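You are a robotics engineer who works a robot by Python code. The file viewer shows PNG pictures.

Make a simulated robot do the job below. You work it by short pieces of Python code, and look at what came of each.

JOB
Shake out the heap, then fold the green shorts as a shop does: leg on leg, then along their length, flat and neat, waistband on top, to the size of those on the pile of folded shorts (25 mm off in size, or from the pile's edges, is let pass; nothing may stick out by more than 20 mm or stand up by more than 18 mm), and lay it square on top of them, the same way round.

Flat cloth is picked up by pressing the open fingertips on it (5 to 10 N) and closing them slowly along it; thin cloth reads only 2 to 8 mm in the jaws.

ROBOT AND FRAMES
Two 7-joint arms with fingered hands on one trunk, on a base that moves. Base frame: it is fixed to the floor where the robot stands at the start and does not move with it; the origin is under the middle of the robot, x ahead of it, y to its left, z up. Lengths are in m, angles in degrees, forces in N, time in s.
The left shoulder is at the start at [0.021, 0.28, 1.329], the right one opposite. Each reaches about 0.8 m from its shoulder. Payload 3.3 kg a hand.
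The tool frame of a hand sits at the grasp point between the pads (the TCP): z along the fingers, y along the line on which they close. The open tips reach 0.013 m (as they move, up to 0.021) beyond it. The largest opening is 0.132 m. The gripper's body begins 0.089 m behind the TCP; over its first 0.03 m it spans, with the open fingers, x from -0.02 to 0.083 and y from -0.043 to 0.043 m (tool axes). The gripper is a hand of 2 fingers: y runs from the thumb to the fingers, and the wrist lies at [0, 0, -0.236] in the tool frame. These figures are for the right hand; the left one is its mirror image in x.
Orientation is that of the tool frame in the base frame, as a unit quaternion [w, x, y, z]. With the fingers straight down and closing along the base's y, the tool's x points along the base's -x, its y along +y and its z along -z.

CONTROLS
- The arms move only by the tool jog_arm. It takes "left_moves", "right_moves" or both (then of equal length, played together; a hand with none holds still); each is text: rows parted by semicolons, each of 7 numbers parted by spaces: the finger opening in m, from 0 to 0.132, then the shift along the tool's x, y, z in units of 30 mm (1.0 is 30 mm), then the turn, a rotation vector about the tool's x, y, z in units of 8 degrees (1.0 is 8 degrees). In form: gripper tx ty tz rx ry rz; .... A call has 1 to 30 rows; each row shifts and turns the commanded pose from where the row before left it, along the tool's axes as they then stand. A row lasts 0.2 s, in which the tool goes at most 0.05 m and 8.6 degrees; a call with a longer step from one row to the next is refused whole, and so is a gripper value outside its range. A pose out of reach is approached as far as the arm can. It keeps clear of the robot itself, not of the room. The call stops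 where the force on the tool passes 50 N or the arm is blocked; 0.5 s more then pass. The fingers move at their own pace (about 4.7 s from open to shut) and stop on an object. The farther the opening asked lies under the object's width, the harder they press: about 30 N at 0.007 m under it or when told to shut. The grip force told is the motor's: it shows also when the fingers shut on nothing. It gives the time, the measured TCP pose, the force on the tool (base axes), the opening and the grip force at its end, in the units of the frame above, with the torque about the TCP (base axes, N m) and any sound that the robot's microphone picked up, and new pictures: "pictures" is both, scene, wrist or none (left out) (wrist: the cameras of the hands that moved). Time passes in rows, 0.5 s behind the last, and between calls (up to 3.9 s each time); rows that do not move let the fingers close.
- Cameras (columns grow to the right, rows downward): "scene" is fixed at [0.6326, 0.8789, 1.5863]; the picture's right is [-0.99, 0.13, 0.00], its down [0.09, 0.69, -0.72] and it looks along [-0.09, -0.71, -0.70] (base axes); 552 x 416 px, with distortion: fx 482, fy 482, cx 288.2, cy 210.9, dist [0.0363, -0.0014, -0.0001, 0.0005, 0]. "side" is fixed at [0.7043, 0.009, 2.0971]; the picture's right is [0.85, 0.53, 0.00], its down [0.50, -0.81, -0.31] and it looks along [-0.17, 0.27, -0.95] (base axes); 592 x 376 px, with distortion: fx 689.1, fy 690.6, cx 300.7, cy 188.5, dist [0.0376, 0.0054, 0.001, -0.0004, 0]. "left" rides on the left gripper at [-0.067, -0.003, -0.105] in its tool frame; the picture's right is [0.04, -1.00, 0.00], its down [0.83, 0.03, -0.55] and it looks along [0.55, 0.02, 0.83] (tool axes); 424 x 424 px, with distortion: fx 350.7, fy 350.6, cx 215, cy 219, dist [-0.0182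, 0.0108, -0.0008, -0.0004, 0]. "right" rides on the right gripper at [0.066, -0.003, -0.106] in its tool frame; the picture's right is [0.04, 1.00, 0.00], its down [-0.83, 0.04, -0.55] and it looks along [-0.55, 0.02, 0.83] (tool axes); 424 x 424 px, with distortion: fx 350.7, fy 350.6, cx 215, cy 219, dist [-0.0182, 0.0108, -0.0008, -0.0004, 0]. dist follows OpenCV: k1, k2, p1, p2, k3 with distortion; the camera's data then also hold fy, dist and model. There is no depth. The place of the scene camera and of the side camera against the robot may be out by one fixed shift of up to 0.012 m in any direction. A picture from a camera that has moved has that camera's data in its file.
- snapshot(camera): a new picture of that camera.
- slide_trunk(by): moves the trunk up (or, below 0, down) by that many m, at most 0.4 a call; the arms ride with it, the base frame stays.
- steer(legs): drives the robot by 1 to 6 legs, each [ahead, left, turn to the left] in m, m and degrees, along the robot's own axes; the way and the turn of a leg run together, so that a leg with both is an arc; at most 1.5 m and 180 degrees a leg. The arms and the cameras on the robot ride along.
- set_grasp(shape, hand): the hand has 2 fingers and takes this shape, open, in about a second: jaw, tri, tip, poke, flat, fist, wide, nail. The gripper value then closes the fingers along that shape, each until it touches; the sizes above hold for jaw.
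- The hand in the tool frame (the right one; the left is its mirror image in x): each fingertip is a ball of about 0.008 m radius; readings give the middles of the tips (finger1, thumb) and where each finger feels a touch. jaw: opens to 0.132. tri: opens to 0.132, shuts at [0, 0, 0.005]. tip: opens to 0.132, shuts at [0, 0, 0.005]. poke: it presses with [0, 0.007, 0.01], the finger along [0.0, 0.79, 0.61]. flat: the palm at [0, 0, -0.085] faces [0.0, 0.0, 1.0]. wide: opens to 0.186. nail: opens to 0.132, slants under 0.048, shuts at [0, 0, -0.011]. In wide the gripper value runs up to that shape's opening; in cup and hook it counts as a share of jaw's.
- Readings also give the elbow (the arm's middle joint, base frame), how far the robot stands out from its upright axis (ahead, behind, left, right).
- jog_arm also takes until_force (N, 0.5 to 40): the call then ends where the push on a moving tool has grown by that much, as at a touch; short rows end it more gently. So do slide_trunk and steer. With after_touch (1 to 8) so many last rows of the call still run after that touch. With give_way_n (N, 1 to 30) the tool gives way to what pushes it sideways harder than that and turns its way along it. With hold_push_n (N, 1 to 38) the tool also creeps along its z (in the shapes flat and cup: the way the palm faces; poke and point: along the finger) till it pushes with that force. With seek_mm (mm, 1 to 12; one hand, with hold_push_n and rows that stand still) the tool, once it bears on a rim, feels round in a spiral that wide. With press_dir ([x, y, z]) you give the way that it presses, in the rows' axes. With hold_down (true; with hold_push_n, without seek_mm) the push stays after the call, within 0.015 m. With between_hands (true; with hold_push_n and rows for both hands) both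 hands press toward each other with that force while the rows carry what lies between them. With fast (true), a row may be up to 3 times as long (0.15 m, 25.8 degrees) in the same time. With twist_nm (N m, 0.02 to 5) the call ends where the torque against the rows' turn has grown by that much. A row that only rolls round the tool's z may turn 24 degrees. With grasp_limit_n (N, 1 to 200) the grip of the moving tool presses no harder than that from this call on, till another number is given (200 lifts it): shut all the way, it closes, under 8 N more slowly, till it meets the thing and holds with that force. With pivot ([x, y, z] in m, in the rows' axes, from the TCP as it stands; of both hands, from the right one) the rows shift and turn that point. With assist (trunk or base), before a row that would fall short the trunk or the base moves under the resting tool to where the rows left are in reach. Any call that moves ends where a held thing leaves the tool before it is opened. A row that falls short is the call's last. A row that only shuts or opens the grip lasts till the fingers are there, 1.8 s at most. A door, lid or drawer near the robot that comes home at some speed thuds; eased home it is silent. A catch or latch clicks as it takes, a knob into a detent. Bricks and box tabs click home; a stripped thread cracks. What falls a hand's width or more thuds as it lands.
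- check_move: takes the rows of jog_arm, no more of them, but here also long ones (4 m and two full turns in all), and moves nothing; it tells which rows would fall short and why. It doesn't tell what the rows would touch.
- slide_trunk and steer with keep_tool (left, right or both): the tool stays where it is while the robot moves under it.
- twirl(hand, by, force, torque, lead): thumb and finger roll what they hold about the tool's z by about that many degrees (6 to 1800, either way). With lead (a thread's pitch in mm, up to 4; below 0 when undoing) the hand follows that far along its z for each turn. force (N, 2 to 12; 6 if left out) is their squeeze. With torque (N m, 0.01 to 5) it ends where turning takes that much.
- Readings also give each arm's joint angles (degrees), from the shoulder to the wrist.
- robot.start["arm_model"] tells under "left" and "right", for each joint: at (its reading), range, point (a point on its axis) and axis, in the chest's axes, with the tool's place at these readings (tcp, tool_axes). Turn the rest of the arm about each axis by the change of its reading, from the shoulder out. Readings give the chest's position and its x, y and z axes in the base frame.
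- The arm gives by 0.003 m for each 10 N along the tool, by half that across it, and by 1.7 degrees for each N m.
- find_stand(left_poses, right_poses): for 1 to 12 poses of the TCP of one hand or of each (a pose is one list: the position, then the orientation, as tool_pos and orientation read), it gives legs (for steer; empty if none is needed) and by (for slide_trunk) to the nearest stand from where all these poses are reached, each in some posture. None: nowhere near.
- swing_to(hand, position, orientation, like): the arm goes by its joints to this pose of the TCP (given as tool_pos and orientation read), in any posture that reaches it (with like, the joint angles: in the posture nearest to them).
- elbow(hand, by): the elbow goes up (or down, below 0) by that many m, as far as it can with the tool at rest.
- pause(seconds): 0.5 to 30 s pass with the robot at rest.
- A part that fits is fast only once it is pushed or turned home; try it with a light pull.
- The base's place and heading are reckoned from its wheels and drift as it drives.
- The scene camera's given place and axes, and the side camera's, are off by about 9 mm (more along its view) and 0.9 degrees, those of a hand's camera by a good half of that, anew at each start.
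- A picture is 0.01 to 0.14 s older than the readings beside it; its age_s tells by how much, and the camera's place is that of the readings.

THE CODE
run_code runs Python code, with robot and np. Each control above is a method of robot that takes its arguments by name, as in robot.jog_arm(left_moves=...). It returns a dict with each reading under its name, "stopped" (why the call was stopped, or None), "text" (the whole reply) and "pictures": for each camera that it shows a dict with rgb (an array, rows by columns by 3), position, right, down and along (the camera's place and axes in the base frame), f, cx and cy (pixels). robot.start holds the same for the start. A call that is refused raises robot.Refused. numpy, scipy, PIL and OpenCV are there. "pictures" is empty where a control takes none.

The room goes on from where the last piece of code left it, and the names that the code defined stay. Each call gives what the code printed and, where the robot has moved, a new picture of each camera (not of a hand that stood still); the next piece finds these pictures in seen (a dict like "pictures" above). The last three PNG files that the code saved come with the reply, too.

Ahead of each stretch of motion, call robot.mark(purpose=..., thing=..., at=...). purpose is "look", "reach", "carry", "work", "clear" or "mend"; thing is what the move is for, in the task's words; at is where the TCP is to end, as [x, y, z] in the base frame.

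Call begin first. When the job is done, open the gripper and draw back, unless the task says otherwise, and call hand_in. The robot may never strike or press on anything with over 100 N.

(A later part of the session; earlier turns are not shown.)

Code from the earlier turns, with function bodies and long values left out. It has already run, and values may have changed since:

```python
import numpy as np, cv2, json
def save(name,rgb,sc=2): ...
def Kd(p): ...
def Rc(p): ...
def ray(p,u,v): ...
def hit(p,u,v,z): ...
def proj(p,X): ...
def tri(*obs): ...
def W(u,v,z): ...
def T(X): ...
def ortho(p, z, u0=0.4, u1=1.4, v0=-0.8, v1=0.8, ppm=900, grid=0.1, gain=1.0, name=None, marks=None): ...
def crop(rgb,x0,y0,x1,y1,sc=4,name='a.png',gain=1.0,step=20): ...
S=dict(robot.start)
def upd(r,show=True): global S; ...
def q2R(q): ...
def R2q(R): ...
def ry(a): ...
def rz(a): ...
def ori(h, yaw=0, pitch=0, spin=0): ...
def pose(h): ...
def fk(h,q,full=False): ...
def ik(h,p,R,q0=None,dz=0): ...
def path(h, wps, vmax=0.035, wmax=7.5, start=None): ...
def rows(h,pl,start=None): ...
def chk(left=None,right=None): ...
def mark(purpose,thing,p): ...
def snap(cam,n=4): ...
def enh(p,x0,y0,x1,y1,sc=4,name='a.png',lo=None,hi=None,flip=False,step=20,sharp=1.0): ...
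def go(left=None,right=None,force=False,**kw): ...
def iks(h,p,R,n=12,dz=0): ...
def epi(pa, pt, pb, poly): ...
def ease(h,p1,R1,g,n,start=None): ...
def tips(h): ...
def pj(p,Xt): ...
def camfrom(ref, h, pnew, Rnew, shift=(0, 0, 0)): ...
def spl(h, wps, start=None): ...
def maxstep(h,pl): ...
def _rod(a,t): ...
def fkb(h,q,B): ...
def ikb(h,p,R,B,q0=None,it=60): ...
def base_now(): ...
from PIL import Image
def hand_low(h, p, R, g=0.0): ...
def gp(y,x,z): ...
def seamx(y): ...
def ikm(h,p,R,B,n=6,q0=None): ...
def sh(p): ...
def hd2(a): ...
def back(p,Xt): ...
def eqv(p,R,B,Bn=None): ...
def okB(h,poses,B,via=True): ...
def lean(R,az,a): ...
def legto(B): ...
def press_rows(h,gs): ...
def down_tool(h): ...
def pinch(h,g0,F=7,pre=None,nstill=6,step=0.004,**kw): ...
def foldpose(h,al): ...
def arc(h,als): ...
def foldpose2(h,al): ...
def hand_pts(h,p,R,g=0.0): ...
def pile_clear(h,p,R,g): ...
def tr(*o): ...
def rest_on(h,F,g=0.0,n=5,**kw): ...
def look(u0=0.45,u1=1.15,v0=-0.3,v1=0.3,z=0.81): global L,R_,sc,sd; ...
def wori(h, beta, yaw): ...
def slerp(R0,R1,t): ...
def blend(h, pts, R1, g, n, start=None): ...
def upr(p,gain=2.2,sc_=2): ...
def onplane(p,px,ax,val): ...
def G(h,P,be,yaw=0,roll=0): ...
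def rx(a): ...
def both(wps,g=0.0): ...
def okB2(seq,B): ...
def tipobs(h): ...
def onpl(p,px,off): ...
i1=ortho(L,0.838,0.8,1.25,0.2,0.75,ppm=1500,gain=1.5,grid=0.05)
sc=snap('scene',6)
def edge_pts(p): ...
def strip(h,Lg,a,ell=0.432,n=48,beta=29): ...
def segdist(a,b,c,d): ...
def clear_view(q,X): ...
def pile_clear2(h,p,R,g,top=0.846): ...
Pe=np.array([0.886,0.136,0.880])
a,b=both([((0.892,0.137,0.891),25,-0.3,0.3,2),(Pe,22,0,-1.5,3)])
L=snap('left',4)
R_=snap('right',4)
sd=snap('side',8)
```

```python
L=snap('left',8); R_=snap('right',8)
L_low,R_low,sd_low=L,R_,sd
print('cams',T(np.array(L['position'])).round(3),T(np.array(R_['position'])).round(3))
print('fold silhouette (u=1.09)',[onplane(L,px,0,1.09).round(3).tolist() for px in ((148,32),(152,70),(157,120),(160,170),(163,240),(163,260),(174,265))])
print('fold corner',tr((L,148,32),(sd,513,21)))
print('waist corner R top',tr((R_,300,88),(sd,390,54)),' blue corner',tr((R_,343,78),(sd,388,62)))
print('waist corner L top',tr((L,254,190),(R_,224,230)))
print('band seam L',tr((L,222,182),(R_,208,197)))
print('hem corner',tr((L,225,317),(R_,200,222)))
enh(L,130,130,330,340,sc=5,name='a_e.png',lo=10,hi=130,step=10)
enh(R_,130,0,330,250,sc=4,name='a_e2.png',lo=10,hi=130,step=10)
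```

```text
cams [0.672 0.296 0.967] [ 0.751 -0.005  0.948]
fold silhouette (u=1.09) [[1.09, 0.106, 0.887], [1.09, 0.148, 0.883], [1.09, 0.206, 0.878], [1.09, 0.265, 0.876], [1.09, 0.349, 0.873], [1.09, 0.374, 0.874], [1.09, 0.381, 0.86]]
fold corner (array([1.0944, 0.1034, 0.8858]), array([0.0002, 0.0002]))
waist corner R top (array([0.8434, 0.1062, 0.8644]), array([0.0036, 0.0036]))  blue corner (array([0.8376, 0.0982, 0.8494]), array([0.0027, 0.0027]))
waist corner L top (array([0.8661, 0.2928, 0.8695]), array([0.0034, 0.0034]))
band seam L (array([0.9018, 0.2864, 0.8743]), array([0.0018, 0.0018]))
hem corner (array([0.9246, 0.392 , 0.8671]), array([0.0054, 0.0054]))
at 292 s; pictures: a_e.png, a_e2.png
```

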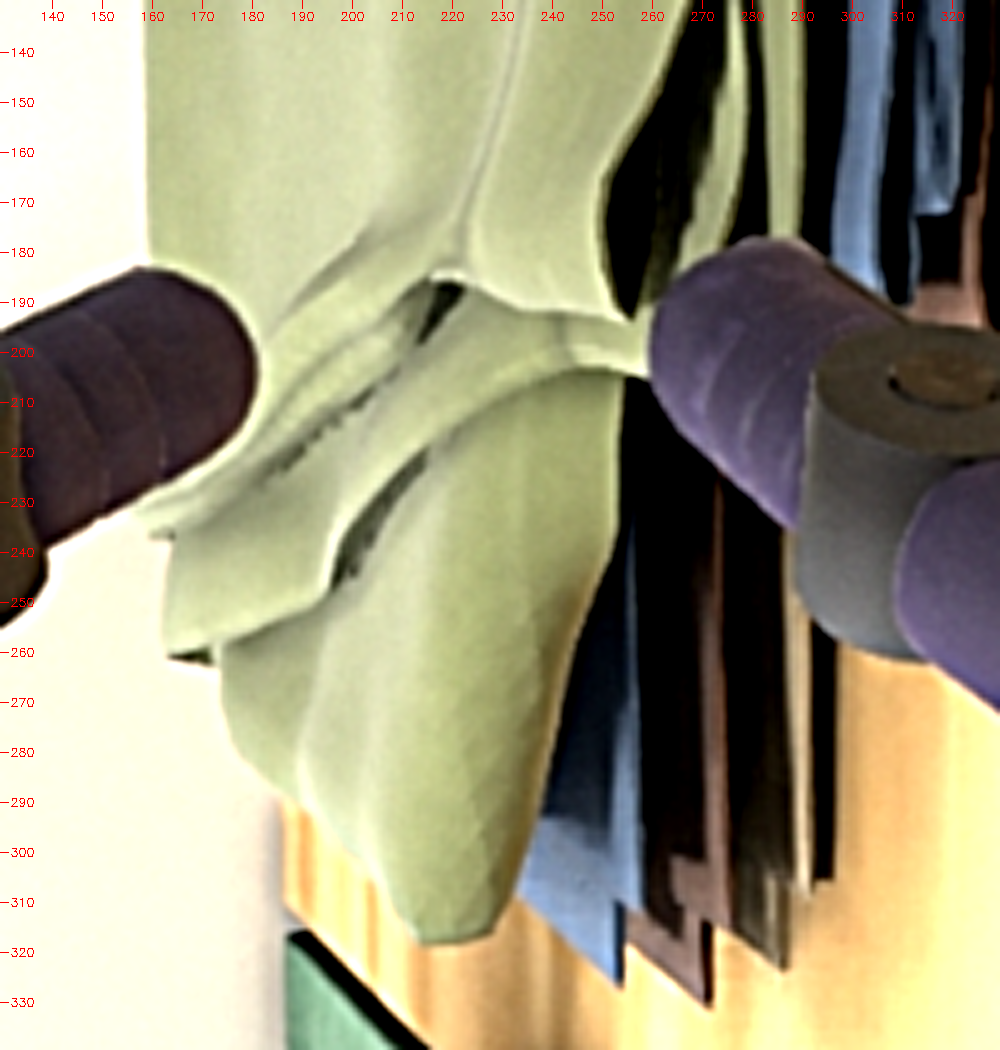

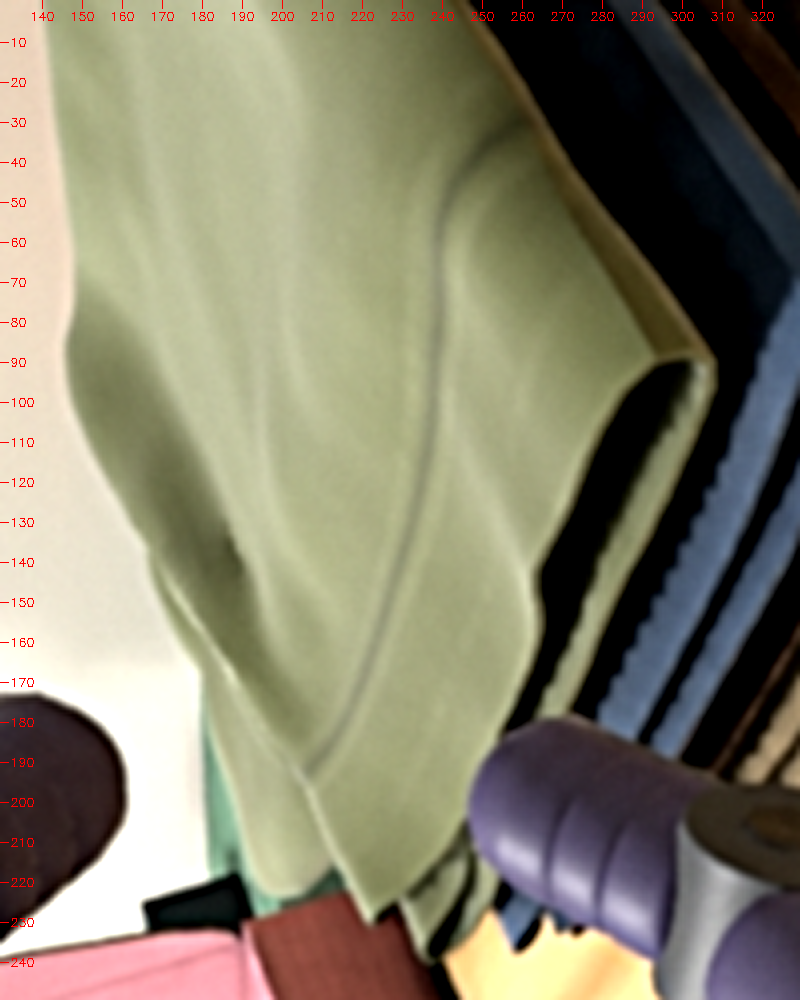

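```python
Rlk=ori('right',27,50,0);plk=np.array([0.945,0.185,1.10])
b=blend('right',[(0.83,0.12,1.02),plk],Rlk,0.10,18)
print(chk(None,b)['text'][:300])
mark('reach','green shorts: fold edge, to press it flat',[1.088,0.15,0.875])
r=go(None,b)
R_=snap('right',8);Rtop=R_
Image.fromarray(upr(R_,1.8)).save('a_w.png')
i1=ortho(R_,0.865,0.78,1.16,0.04,0.46,ppm=2200,gain=1.7,grid=0.02);Image.fromarray(i1).save('a_o.png')
```

```text
every row is in reach
right fingertips at the last pose, as now bent (base frame): [[0.527, 0.817, 1.097], [0.483, 0.829, 1.097]]
every row is in reach
right fingertips at the last pose, as now bent (base frame): [[0.527, 0.817, 1.097], [0.483, 0.829, 1.097]]
Traceback (most recent call last):
  File "code135", line 6, in <module>
    r=go(None,b)
  File "code15", line 12, in go
    return _go(left,right,**kw)
  File "code8", line 72, in go
    r=robot.jog_arm(**k);i+=m
Refused: row 9 steps farther than a row can; nothing moved
at 292 s; pictures: scene, side
```

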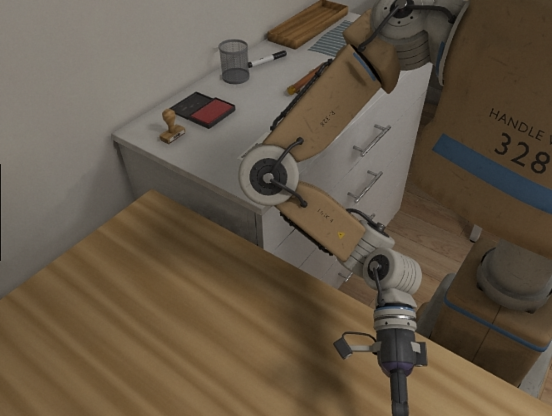

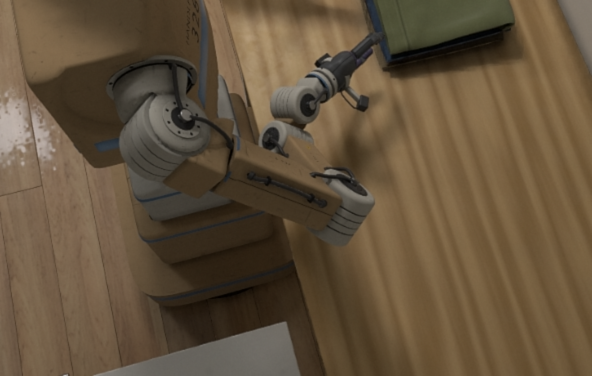

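```python
b=blend('right',[(0.83,0.12,1.02),plk],Rlk,0.10,20)
r=go(None,b)
R_=snap('right',8);Rtop=R_
Image.fromarray(upr(R_,1.8)).save('a_w.png')
i1=ortho(R_,0.865,0.78,1.16,0.04,0.46,ppm=2200,gain=1.7,grid=0.02);Image.fromarray(i1).save('a_o.png')
```

```text
stopped: None t 296.4
left uvz [0.7882 0.3018 0.9219] F [-2.5 -2.3  1.5] w 0.0291 gf 0.1 q [38.6, 52.0, -105.5, 117.8, 46.8, -24.1, 53.4]
right uvz [0.9439 0.1852 1.1003] F [-0.  -0.7  0. ] w 0.0985 gf 0.1 q [106.3, 0.8, -104.3, 82.5, -49.1, -24.0, -127.1]
at 296 s; pictures: scene, right, side, a_w.png, a_o.png
```

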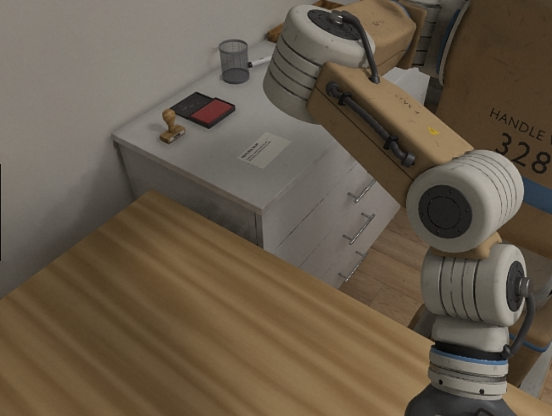

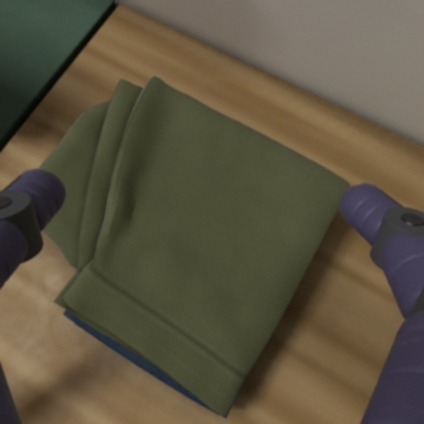

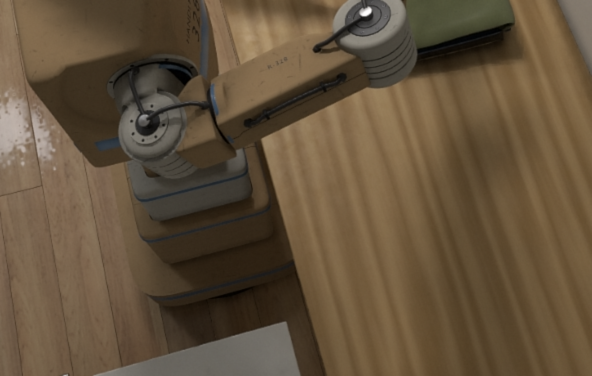

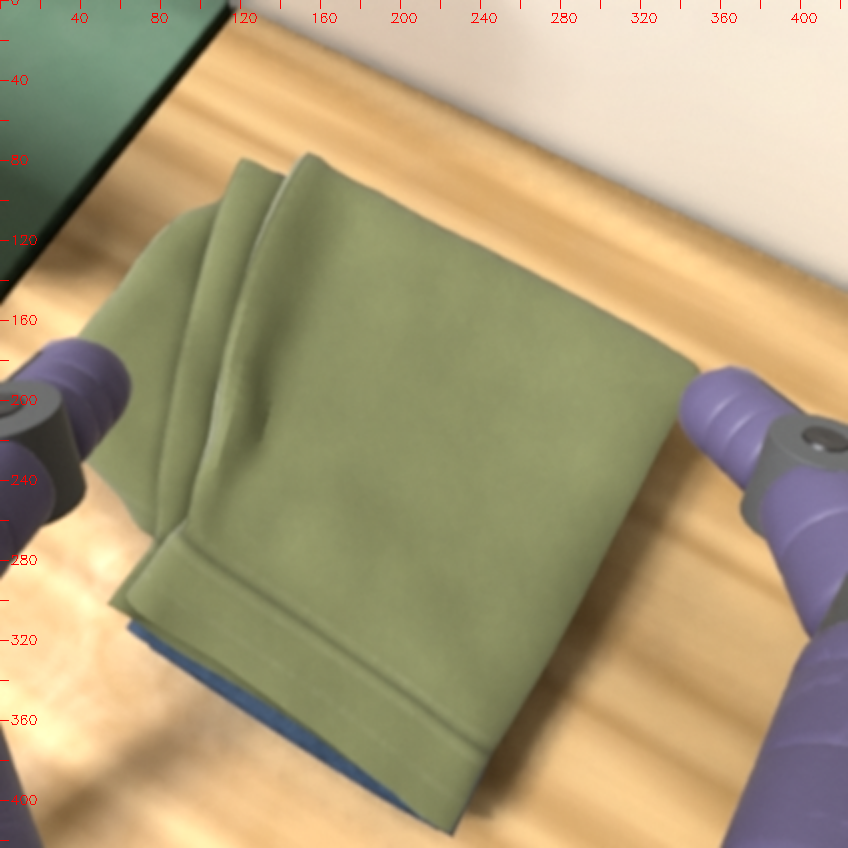

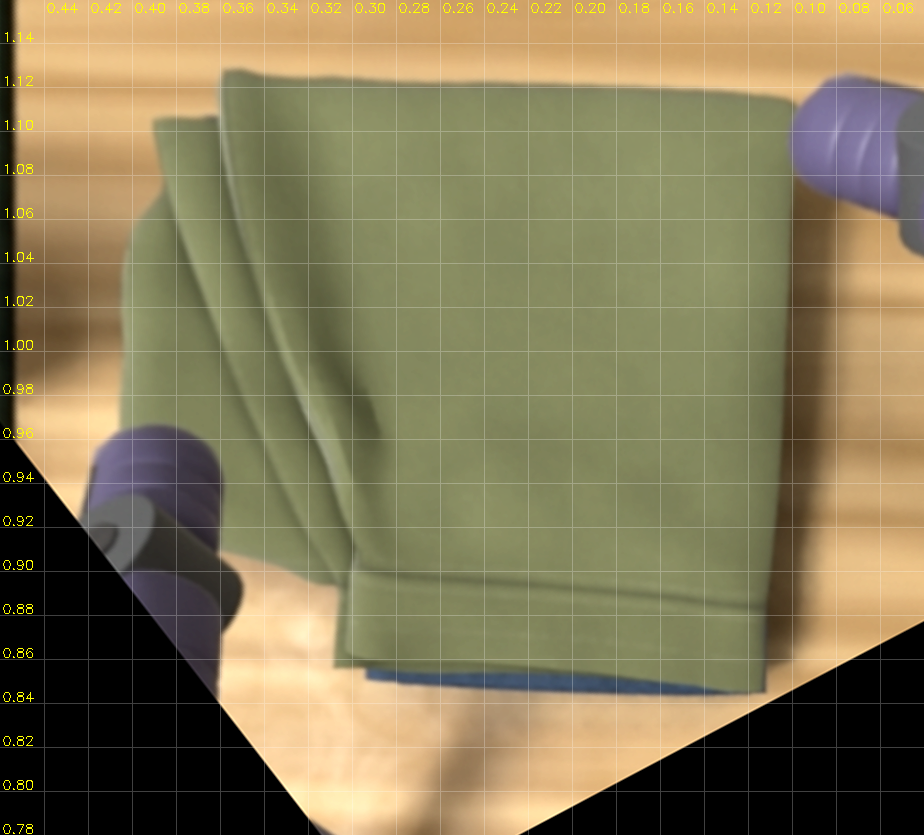

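```python
for B in ([0.384,0.142,0.4,-0.2],[0.41,0.14,0.4,-0.2],[0.41,0.14,0.4,-0.24],[0.42,0.135,3,-0.22]):
    o=[]
    for v,yw in ((0.12,12),(0.17,18),(0.22,22)):
        for pit in (55,65):
            q,e1,e2=ikb('right',(1.105,v,0.872),ori('right',yw,pit,0),B);o.append('R%.2f/%d:%d,%.0f'%(v,pit,q[3],e1+4*e2))
    o2=[]
    for v,yw in ((0.25,-15),(0.30,-10),(0.38,-3)):
        for pit in (53,60):
            q,e1,e2=ikb('left',(1.105,v,0.878),ori('left',yw,pit,-90),B);o2.append('L%.2f/%d:%d,%.0f'%(v,pit,q[3],e1+4*e2))
    print(B,o,o2)
print(tr((Rtop,153,76),(L_low,158,235)),tr((Rtop,121,79),(L_low,163,260)))
print('seam ridge',tr((Rtop,106,215),(R_low,167,140)),tr((Rtop,125,125),(R_low,147,90)))
```

```text
[0.384, 0.142, 0.4, -0.2] ['R0.12/55:12,15', 'R0.12/65:23,0', 'R0.17/55:12,35', 'R0.17/65:12,15', 'R0.22/55:16,59', 'R0.22/65:16,39'] ['L0.25/53:32,0', 'L0.25/60:45,0', 'L0.30/53:41,0', 'L0.30/60:51,0', 'L0.38/53:47,0', 'L0.38/60:56,0']
[0.41, 0.14, 0.4, -0.2] ['R0.12/55:32,0', 'R0.12/65:45,0', 'R0.17/55:12,14', 'R0.17/65:31,0', 'R0.22/55:19,36', 'R0.22/65:19,17'] ['L0.25/53:51,0', 'L0.25/60:60,0', 'L0.30/53:57,0', 'L0.30/60:64,0', 'L0.38/53:62,0', 'L0.38/60:68,0']
[0.41, 0.14, 0.4, -0.24] ['R0.12/55:37,0', 'R0.12/65:51,0', 'R0.17/55:15,4', 'R0.17/65:39,0', 'R0.22/55:20,30', 'R0.22/65:21,7'] ['L0.25/53:54,0', 'L0.25/60:63,0', 'L0.30/53:59,0', 'L0.30/60:67,0', 'L0.38/53:63,0', 'L0.38/60:71,0']
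[0.42, 0.135, 3, -0.22] ['R0.12/55:49,0', 'R0.12/65:59,0', 'R0.17/55:36,0', 'R0.17/65:49,0', 'R0.22/55:18,12', 'R0.22/65:31,0'] ['L0.25/53:52,0', 'L0.25/60:61,0', 'L0.30/53:57,0', 'L0.30/60:65,0', 'L0.38/53:62,0', 'L0.38/60:69,0']
(array([1.1202, 0.3494, 0.8749]), array([0.0037, 0.0037])) (array([1.0991, 0.379 , 0.8739]), array([0.0041, 0.0041]))
seam ridge (array([0.9624, 0.289 , 0.8963]), array([0.0152, 0.0152])) (array([1.0584, 0.3217, 0.8913]), array([0.0219, 0.0219]))
at 296 s; pictures: none, as the robot has not moved
```

```python
B5=[0.415,0.138,2.5,-0.2]
RLp=ori('left',-8,54,-90);RRp=ori('right',10,60,0)
hL=np.array([1.03,0.285,0.935]);hR=np.array([1.06,0.145,0.945])
eL=eqv(hL,RLp,B5);eR=eqv(hR,RRp,B5);print(eL[0],eR[0])
a=blend('left',[(0.83,0.31,1.06),eL[0]],eL[1],0.0,12);b=blend('right',[eR[0]],eR[1],0.0985,12)
mark('reach','green shorts: fold edge and side seam, to press them flat',hR)
r=go(a,b)
r=robot.set_grasp(shape='fist',hand='right');upd(r)
lg=legto(B5);r=robot.steer(legs=[lg]);upd(r)
if r['stopped'] is None:
    r=robot.slide_trunk(by=round(B5[3]-base_now()[3],3));upd(r)
print(base_now(),S['right_fingertips'],S['left_fingertips'])
L=snap('left',6); R_=snap('right',6); sd=snap('side',6)
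Image.fromarray(np.hstack([upr(L,1.9),upr(R_,1.9)])).save('a_w.png')
```

```text
[1.00313462 0.26593879 1.0787    ] [1.02798435 0.1249335  1.0887    ]
stopped: None t 299.4
left uvz [1.0026 0.2657 1.0796] F [-2.1 -1.7  1.7] w 0.0 gf 3.0 q [89.6, 22.7, -87.2, 88.7, -53.7, -43.0, 129.7]
right uvz [1.029  0.1252 1.0884] F [-0.2 -0.4  0.2] w 0.0994 gf 0.1 q [100.3, -2.3, -109.8, 68.5, -45.0, -37.1, -122.9]
stopped: None t 301.0
left uvz [1.0026 0.2658 1.0795] F [-2.  -1.6  1.6] w 0.0 gf 3.2 q [89.6, 22.8, -87.2, 88.7, -53.6, -43.0, 129.6]
right uvz [1.0291 0.1252 1.0885] F [-0.2 -0.2  0.2] w 0.0 gf 0.1 q [100.3, -2.3, -109.8, 68.5, -45.0, -37.1, -122.9]
stopped: None t 302.0
left uvz [1.0275 0.2856 1.081 ] F [-1.8 -2.2  1.7] w 0.0 gf 2.9 q [89.6, 22.9, -87.2, 89.1, -53.7, -43.2, 129.8]
right uvz [1.059  0.1457 1.0906] F [ 0.2  0.3 -0.2] w 0.0 gf 0.1 q [100.5, -2.2, -109.7, 69.0, -45.3, -37.4, -122.7]
stopped: None t 304.3
left uvz [1.0299 0.2853 0.9377] F [-2.1 -2.   1.8] w 0.0 gf 2.6 q [63.3, 15.7, -41.3, 89.3, -62.7, -64.8, 97.4]
right uvz [1.0602 0.1458 0.9471] F [ 0.1 -0.4 -0.3] w 0.0 gf 0.1 q [104.5, -2.5, -111.7, 71.5, -46.4, -37.0, -118.6]
[np.float64(0.4125807699823833), np.float64(0.1375610709493922), 2.200000000000003, -0.20010000000000017] [[-0.0009, -0.0099, 0.0026], [0.0001, -0.0143, -0.0054]] [[-0.0003, 0.0079, 0.0041], [-0.001, -0.0062, 0.0045]]
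at 304 s; pictures: scene, right, left, side, a_w.png
```

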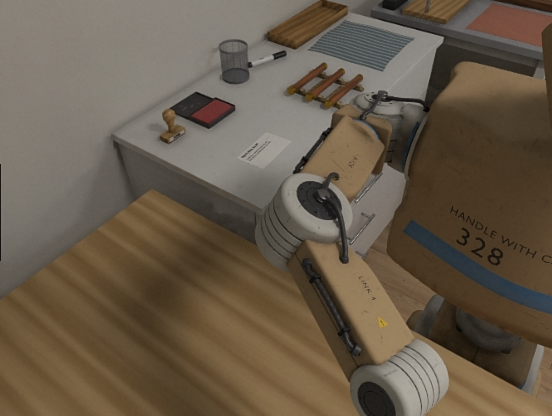

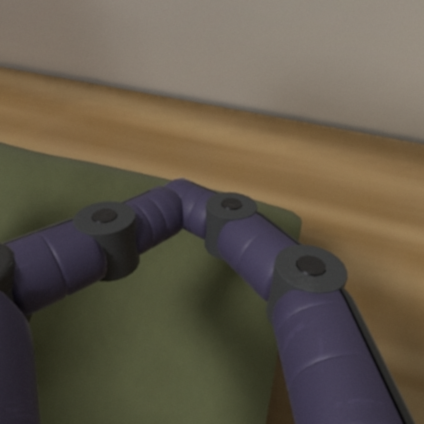

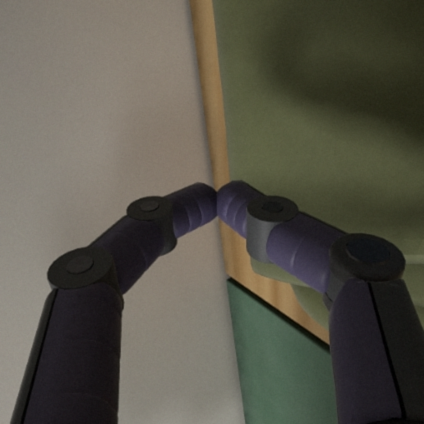

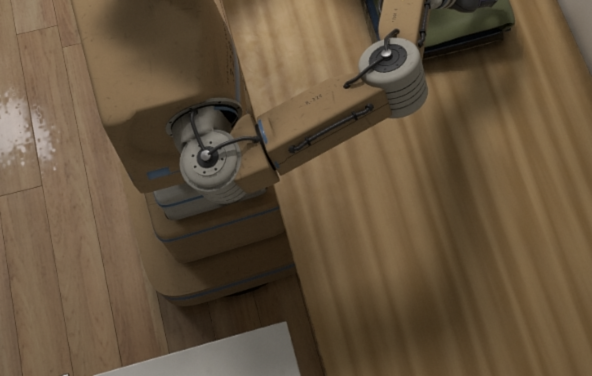

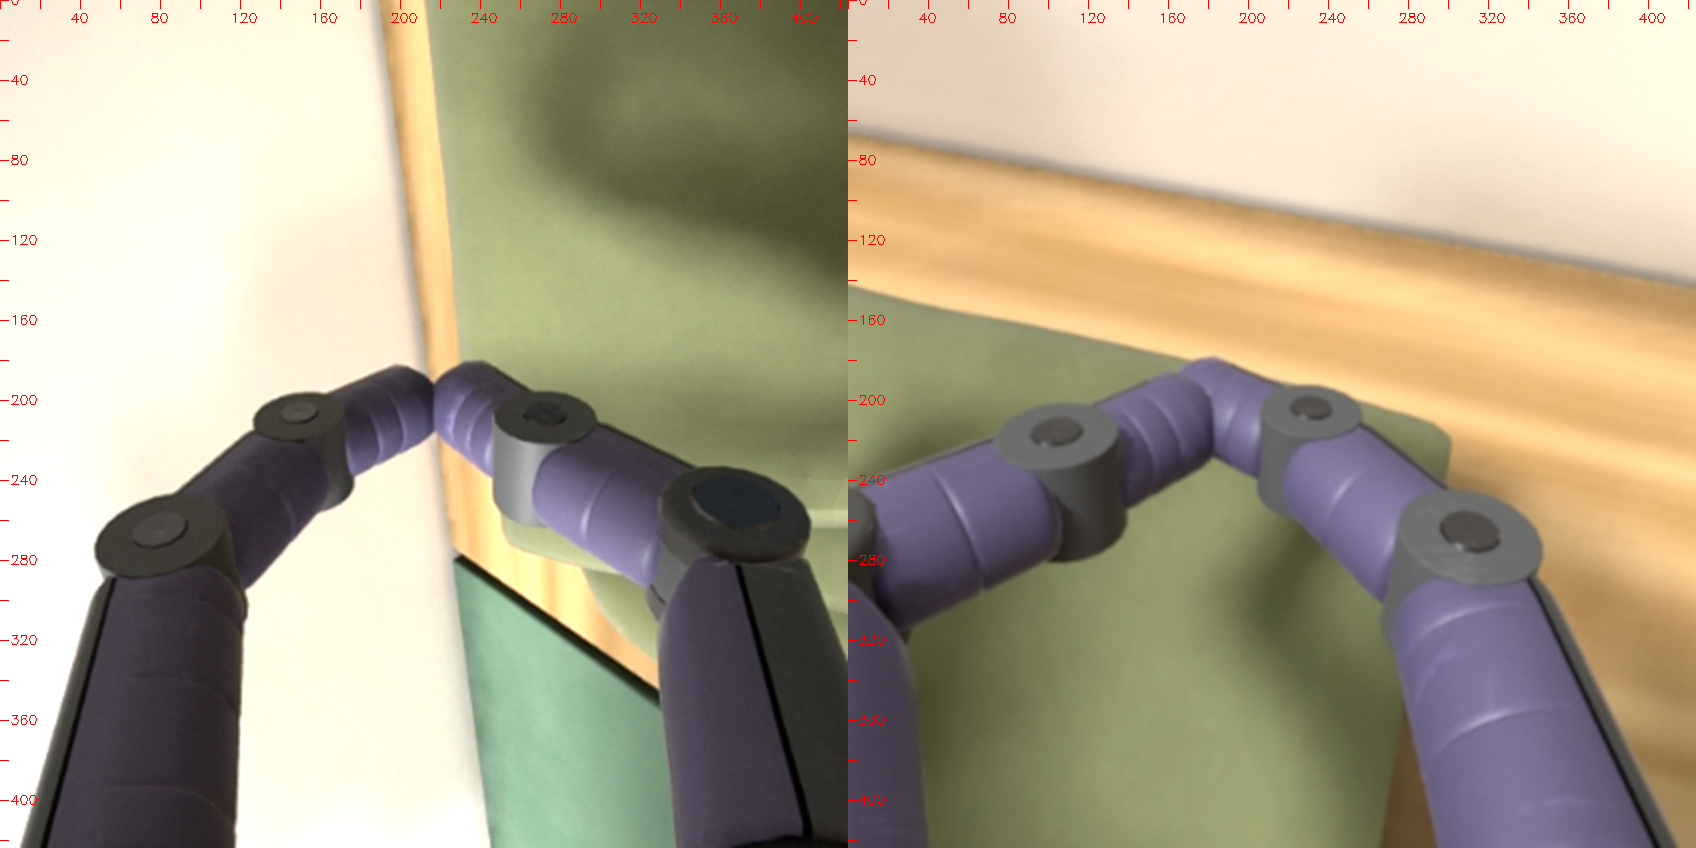

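```python
look(0.78,1.22,0.02,0.50,z=0.87)
print(pose('left'),pose('right'))
Image.fromarray(np.clip(sc['f32']*1.5,0,255).astype(np.uint8)).resize((1104,832),Image.LANCZOS).save('a_s.png')
print({k:S[k] for k in S if 'finger' in k or 'tip' in k or 'shape' in k})
print(S['text'])
```

```text
(array([1.02994728, 0.2852967 , 0.9377    ]), array([[ 0.1419584 ,  0.57939998,  0.8025855 ],
       [ 0.98987194, -0.08213841, -0.11578784],
       [-0.00116438,  0.81089392, -0.58519202]])) (array([1.0601531 , 0.14580344, 0.9471    ]), array([[ 0.49027717,  0.18262585,  0.85221834],
       [ 0.08911175, -0.98317998,  0.15942466],
       [ 0.86699907, -0.0022196 , -0.49830481]]))
{'left_shape': 'jaw', 'left_fingertips': [[-0.0003, 0.0079, 0.0041], [-0.001, -0.0062, 0.0045]], 'right_shape': 'fist', 'right_fingertips': [[-0.0009, -0.0099, 0.0026], [0.0001, -0.0143, -0.0054]]}
clock: 304.3
left_tool_pos: [0.4888, 0.9504, 0.9377]
left_orientation: [0.196, 0.382, 0.804, 0.411]
left_wrist_force: [0.1, -2.9, 1.8]
left_wrist_torque: [0.14, 0.16, 0.31]
left_grip_width: 0.0
left_gripper_force: 2.6
left_shape: jaw
left_fingertips: [[-0.0003, 0.0079, 0.0041], [-0.001, -0.0062, 0.0045]]
left_joint angles: [63.3, 15.7, -41.3, 89.3, -62.7, -64.8, 97.4]
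left_elbow: [0.108, 0.839, 1.006]
right_tool_pos: [0.6118, 0.878, 0.9471]
right_orientation: [-0.243, 0.758, 0.418, 0.438]
right_wrist_force: [0.3, -0.2, -0.3]
right_wrist_torque: [0.07, -0.03, -0.04]
right_grip_width: 0.0
right_gripper_force: 0.1
right_shape: fist
right_fingertips: [[-0.0009, -0.0099, 0.0026], [0.0001, -0.0143, -0.0054]]
right_joint angles: [104.5, -2.5, -111.7, 71.5, -46.4, -37.0, -118.6]
right_elbow: [0.569, 0.482, 1.176]
trunk travel left (down, up): [-0.41, 0.351]
robot x, y, heading: [0.1787, 0.3965, 49.5]
stands out: [0.66, 0.3, 0.41, 0.34]
chest position: [0.1896, 0.4103, 1.1277]
chest axes: [[0.6484, 0.7595, -0.0526], [-0.7605, 0.6493, -0.0007], [0.0337, 0.0405, 0.9986]]
at 304 s; pictures: a_w.png, a_o.png, a_s.png
```

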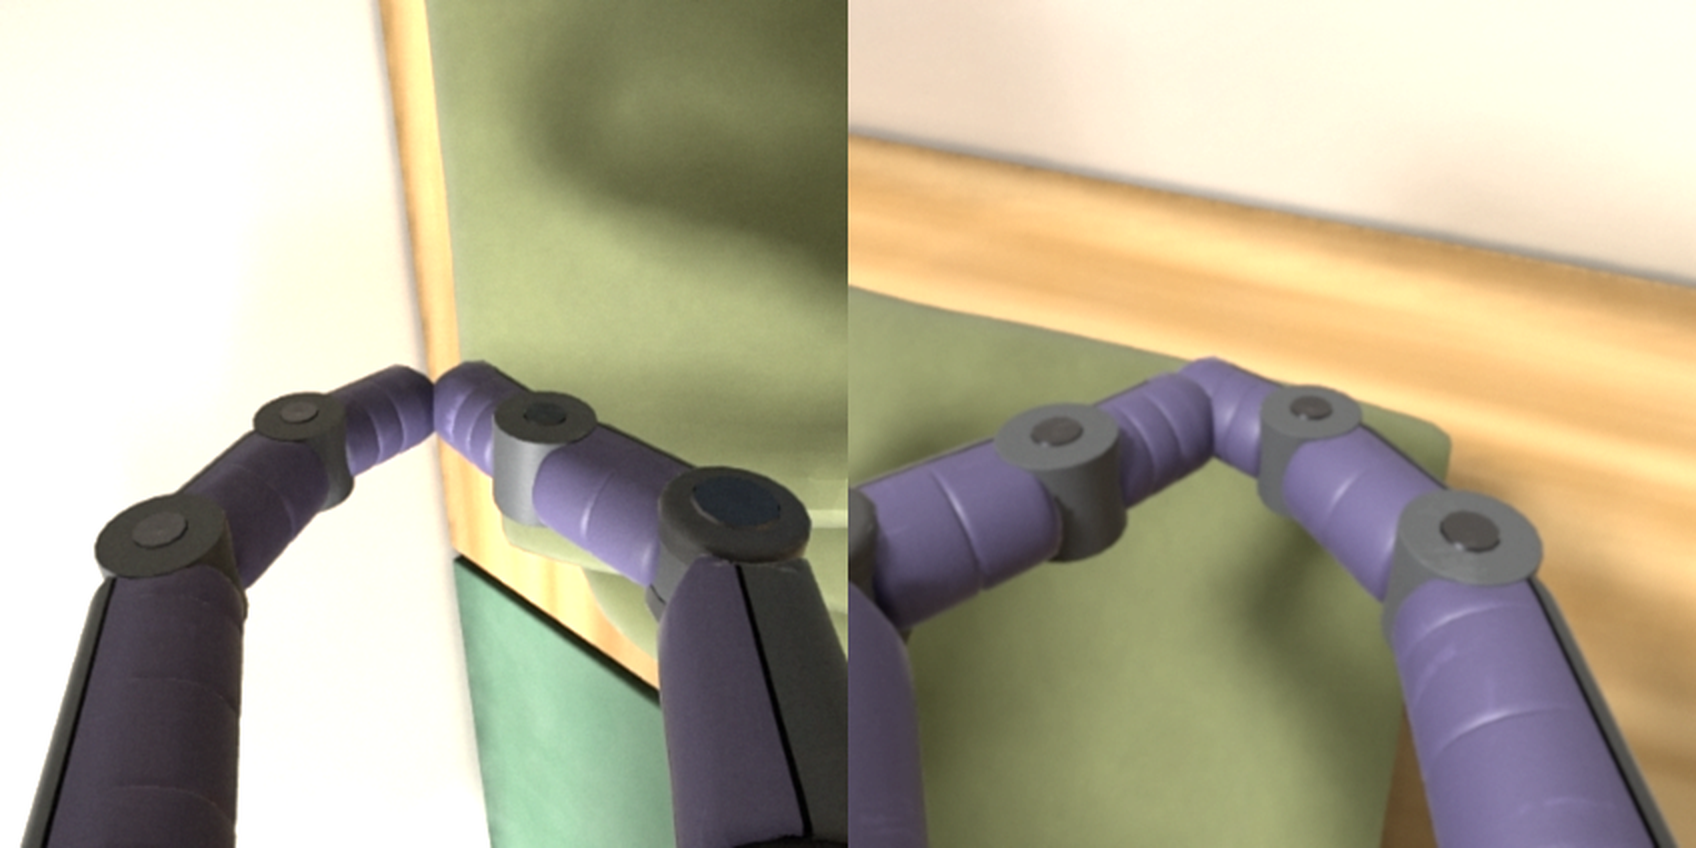

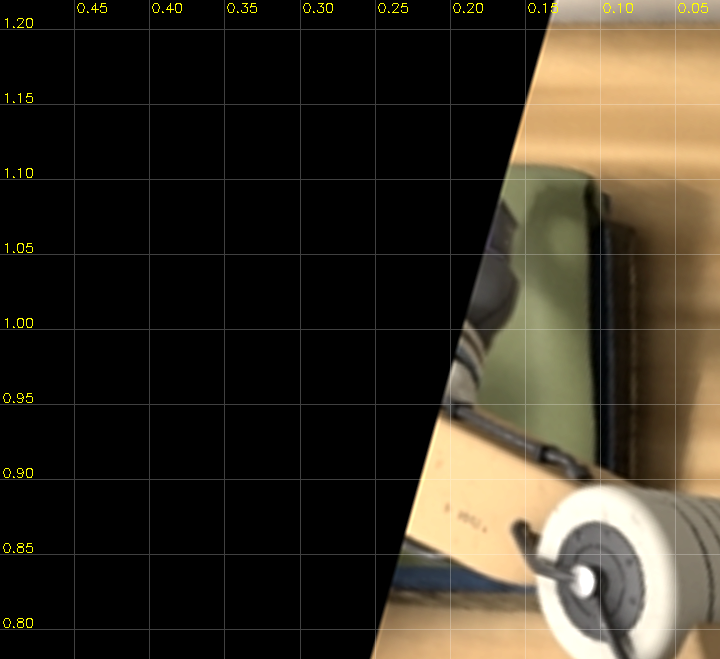

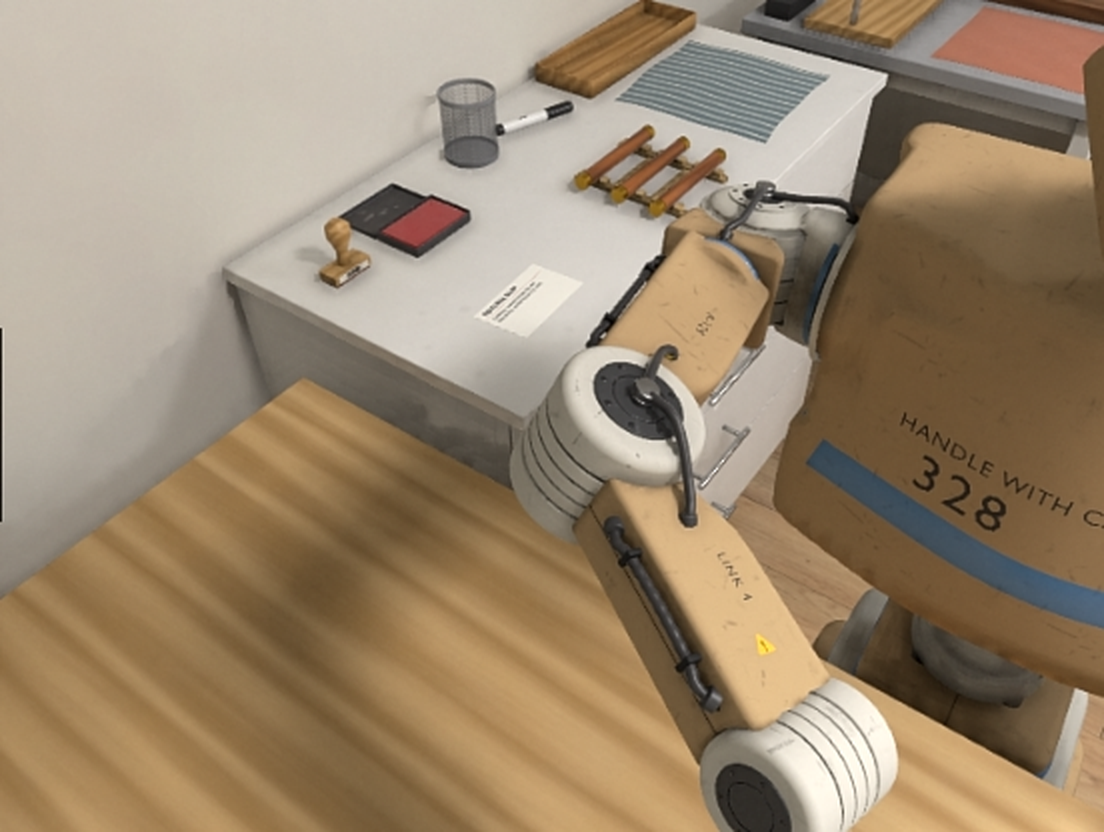

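```python
RR=ori('right',10,60,0); RL=ori('left',-8,54,-90)
pr=(1.098,0.140,0.880); pl=(1.100,0.275,0.893)
rr=blend('right',[(1.098,0.140,0.935),pr],RR,0,8)
ll=blend('left',[(1.100,0.275,0.93),pl],RL,0,8)
chk(ll,rr)
for v in (0.30,0.34,0.38):
    chk(ll+ease('left',(1.10,v,0.88),RL,0,5,start=ll[-1]))
```

```text
every row is in reach
left fingertips at the last pose, as now bent (base frame): [[0.549, 1.0, 0.896], [0.542, 0.995, 0.885]]
right fingertips at the last pose, as now bent (base frame): [[0.636, 0.909, 0.878], [0.628, 0.906, 0.882]]
every row is in reach
left fingertips at the last pose, as now bent (base frame): [[0.531, 1.018, 0.883], [0.524, 1.012, 0.872]]
every row is in reach
left fingertips at the last pose, as now bent (base frame): [[0.501, 1.044, 0.883], [0.495, 1.039, 0.872]]
every row is in reach
left fingertips at the last pose, as now bent (base frame): [[0.472, 1.071, 0.883], [0.465, 1.066, 0.872]]
at 304 s; pictures: scene, side
```

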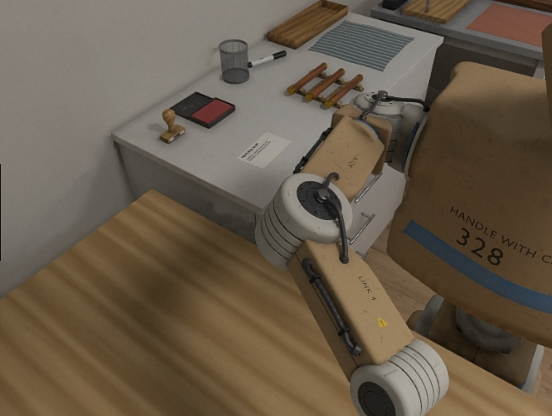

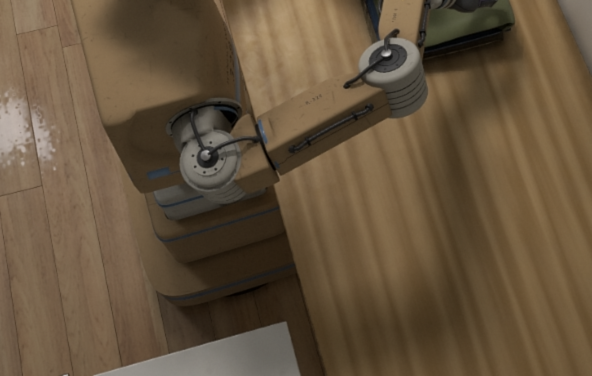

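```python
pr=(1.096,0.121,0.882); pl=(1.100,0.262,0.896)
rr=blend('right',[(1.096,0.121,0.935),pr],RR,0,7)
ll=blend('left',[(1.100,0.262,0.93),pl],RL,0,7)
mark('work','green shorts: press the fold flat',pr)
go(ll,rr)
rest_on('right',7,n=5,hold_down=True)
look(0.78,1.22,0.02,0.50,z=0.87)
```

```text
stopped: None t 306.9
left uvz [1.0992 0.2629 0.8948] F [-2.1 -1.9  1.6] w 0.0 gf 3.1 q [69.1, 10.5, -57.0, 64.5, -33.1, -50.3, 79.0]
right uvz [1.0963 0.1216 0.8814] F [-0.4 -0.5  0.2] w 0.0 gf 0.0 q [96.3, -2.9, -119.8, 60.1, -31.9, -33.5, -126.8]
stopped: None t 308.5
left uvz [1.0991 0.2628 0.8948] F [-2.1 -1.9  1.6] w 0.0 gf 3.1 q [69.1, 10.5, -57.0, 64.4, -33.1, -50.2, 79.0]
right uvz [1.0962 0.121  0.8687] F [ 0.1 -0.2  2.5] w 0.0 gf 0.1 q [94.7, -3.3, -121.0, 58.9, -30.1, -33.7, -127.3]
at 308 s; pictures: scene, right, left, side, a_w.png, a_o.png
```

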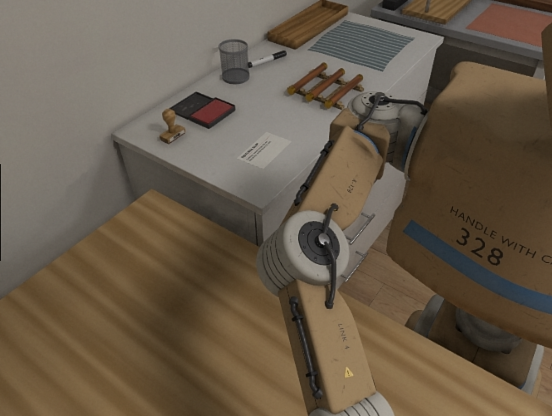

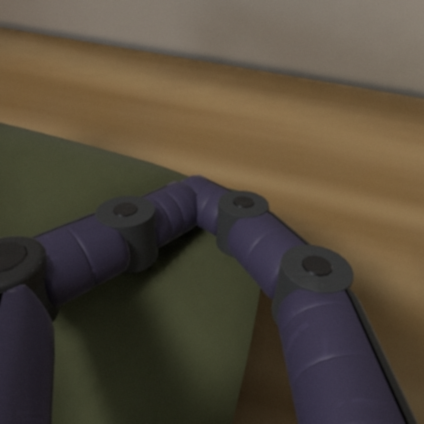

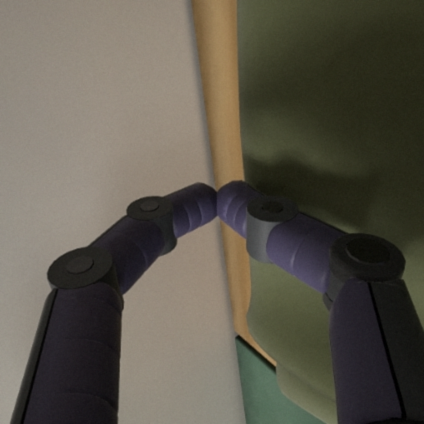

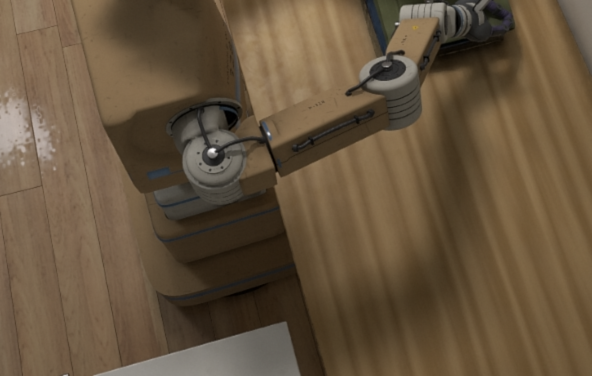

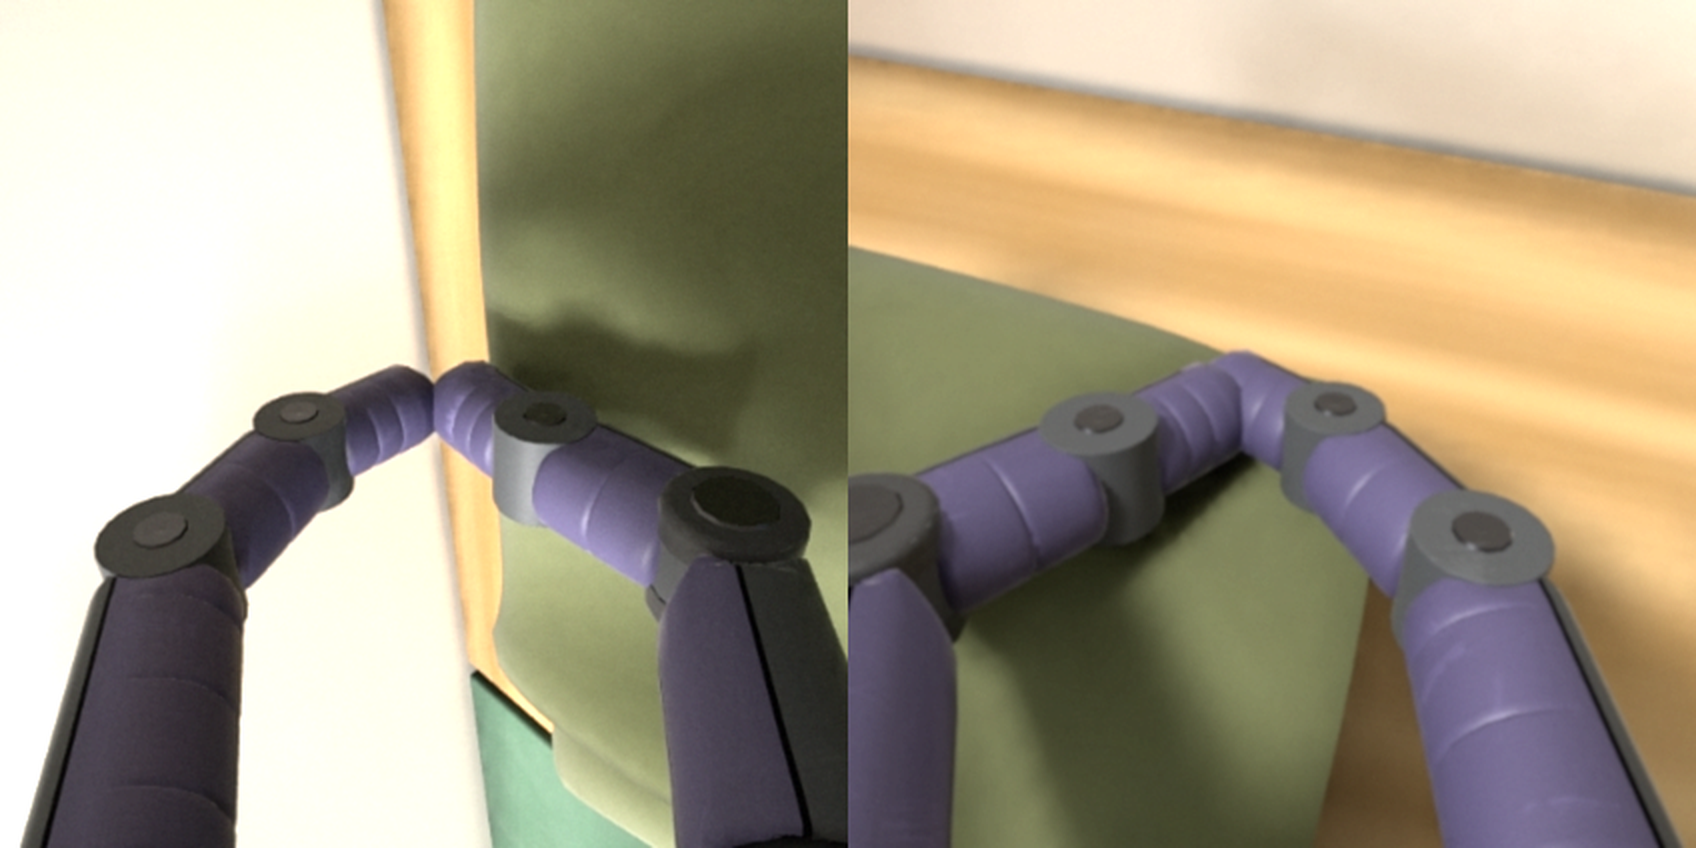

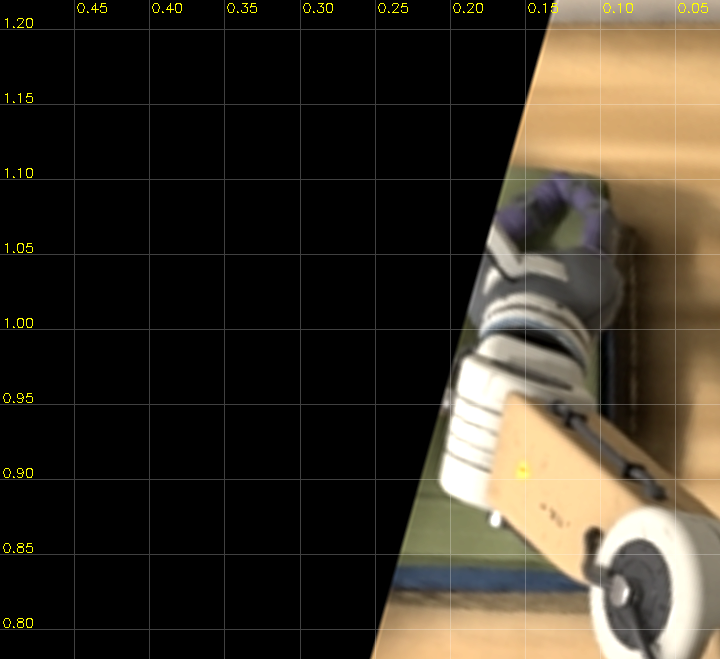

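```python
p,R=pose('left')
ll=ease('left',(1.106,0.268,0.884),RL,0,3)
ll+=[ll[-1]]*2
ll+=ease('left',(1.100,0.375,0.884),RL,0,12,start=ll[-1])
mark('work','green shorts: smooth the fold outward',(1.100,0.375,0.878))
r=go(ll,None,hold_push_n=3,press_dir=down_tool('left'))
look(0.78,1.22,0.02,0.50,z=0.87)
```

```text
stopped: None t 312.4
left uvz [1.0995 0.3757 0.8836] F [-1.9 -1.9  1.6] w 0.0 gf 28.7 q [65.3, 24.5, -51.2, 69.3, -37.4, -41.8, 75.9]
right uvz [1.0971 0.1224 0.8659] F [-1.1  1.2  7.1] w 0.0 gf 0.1 q [94.1, -3.7, -121.4, 57.9, -29.3, -33.5, -127.7]
at 314 s; pictures: scene, left, side, a_w.png, a_o.png
```

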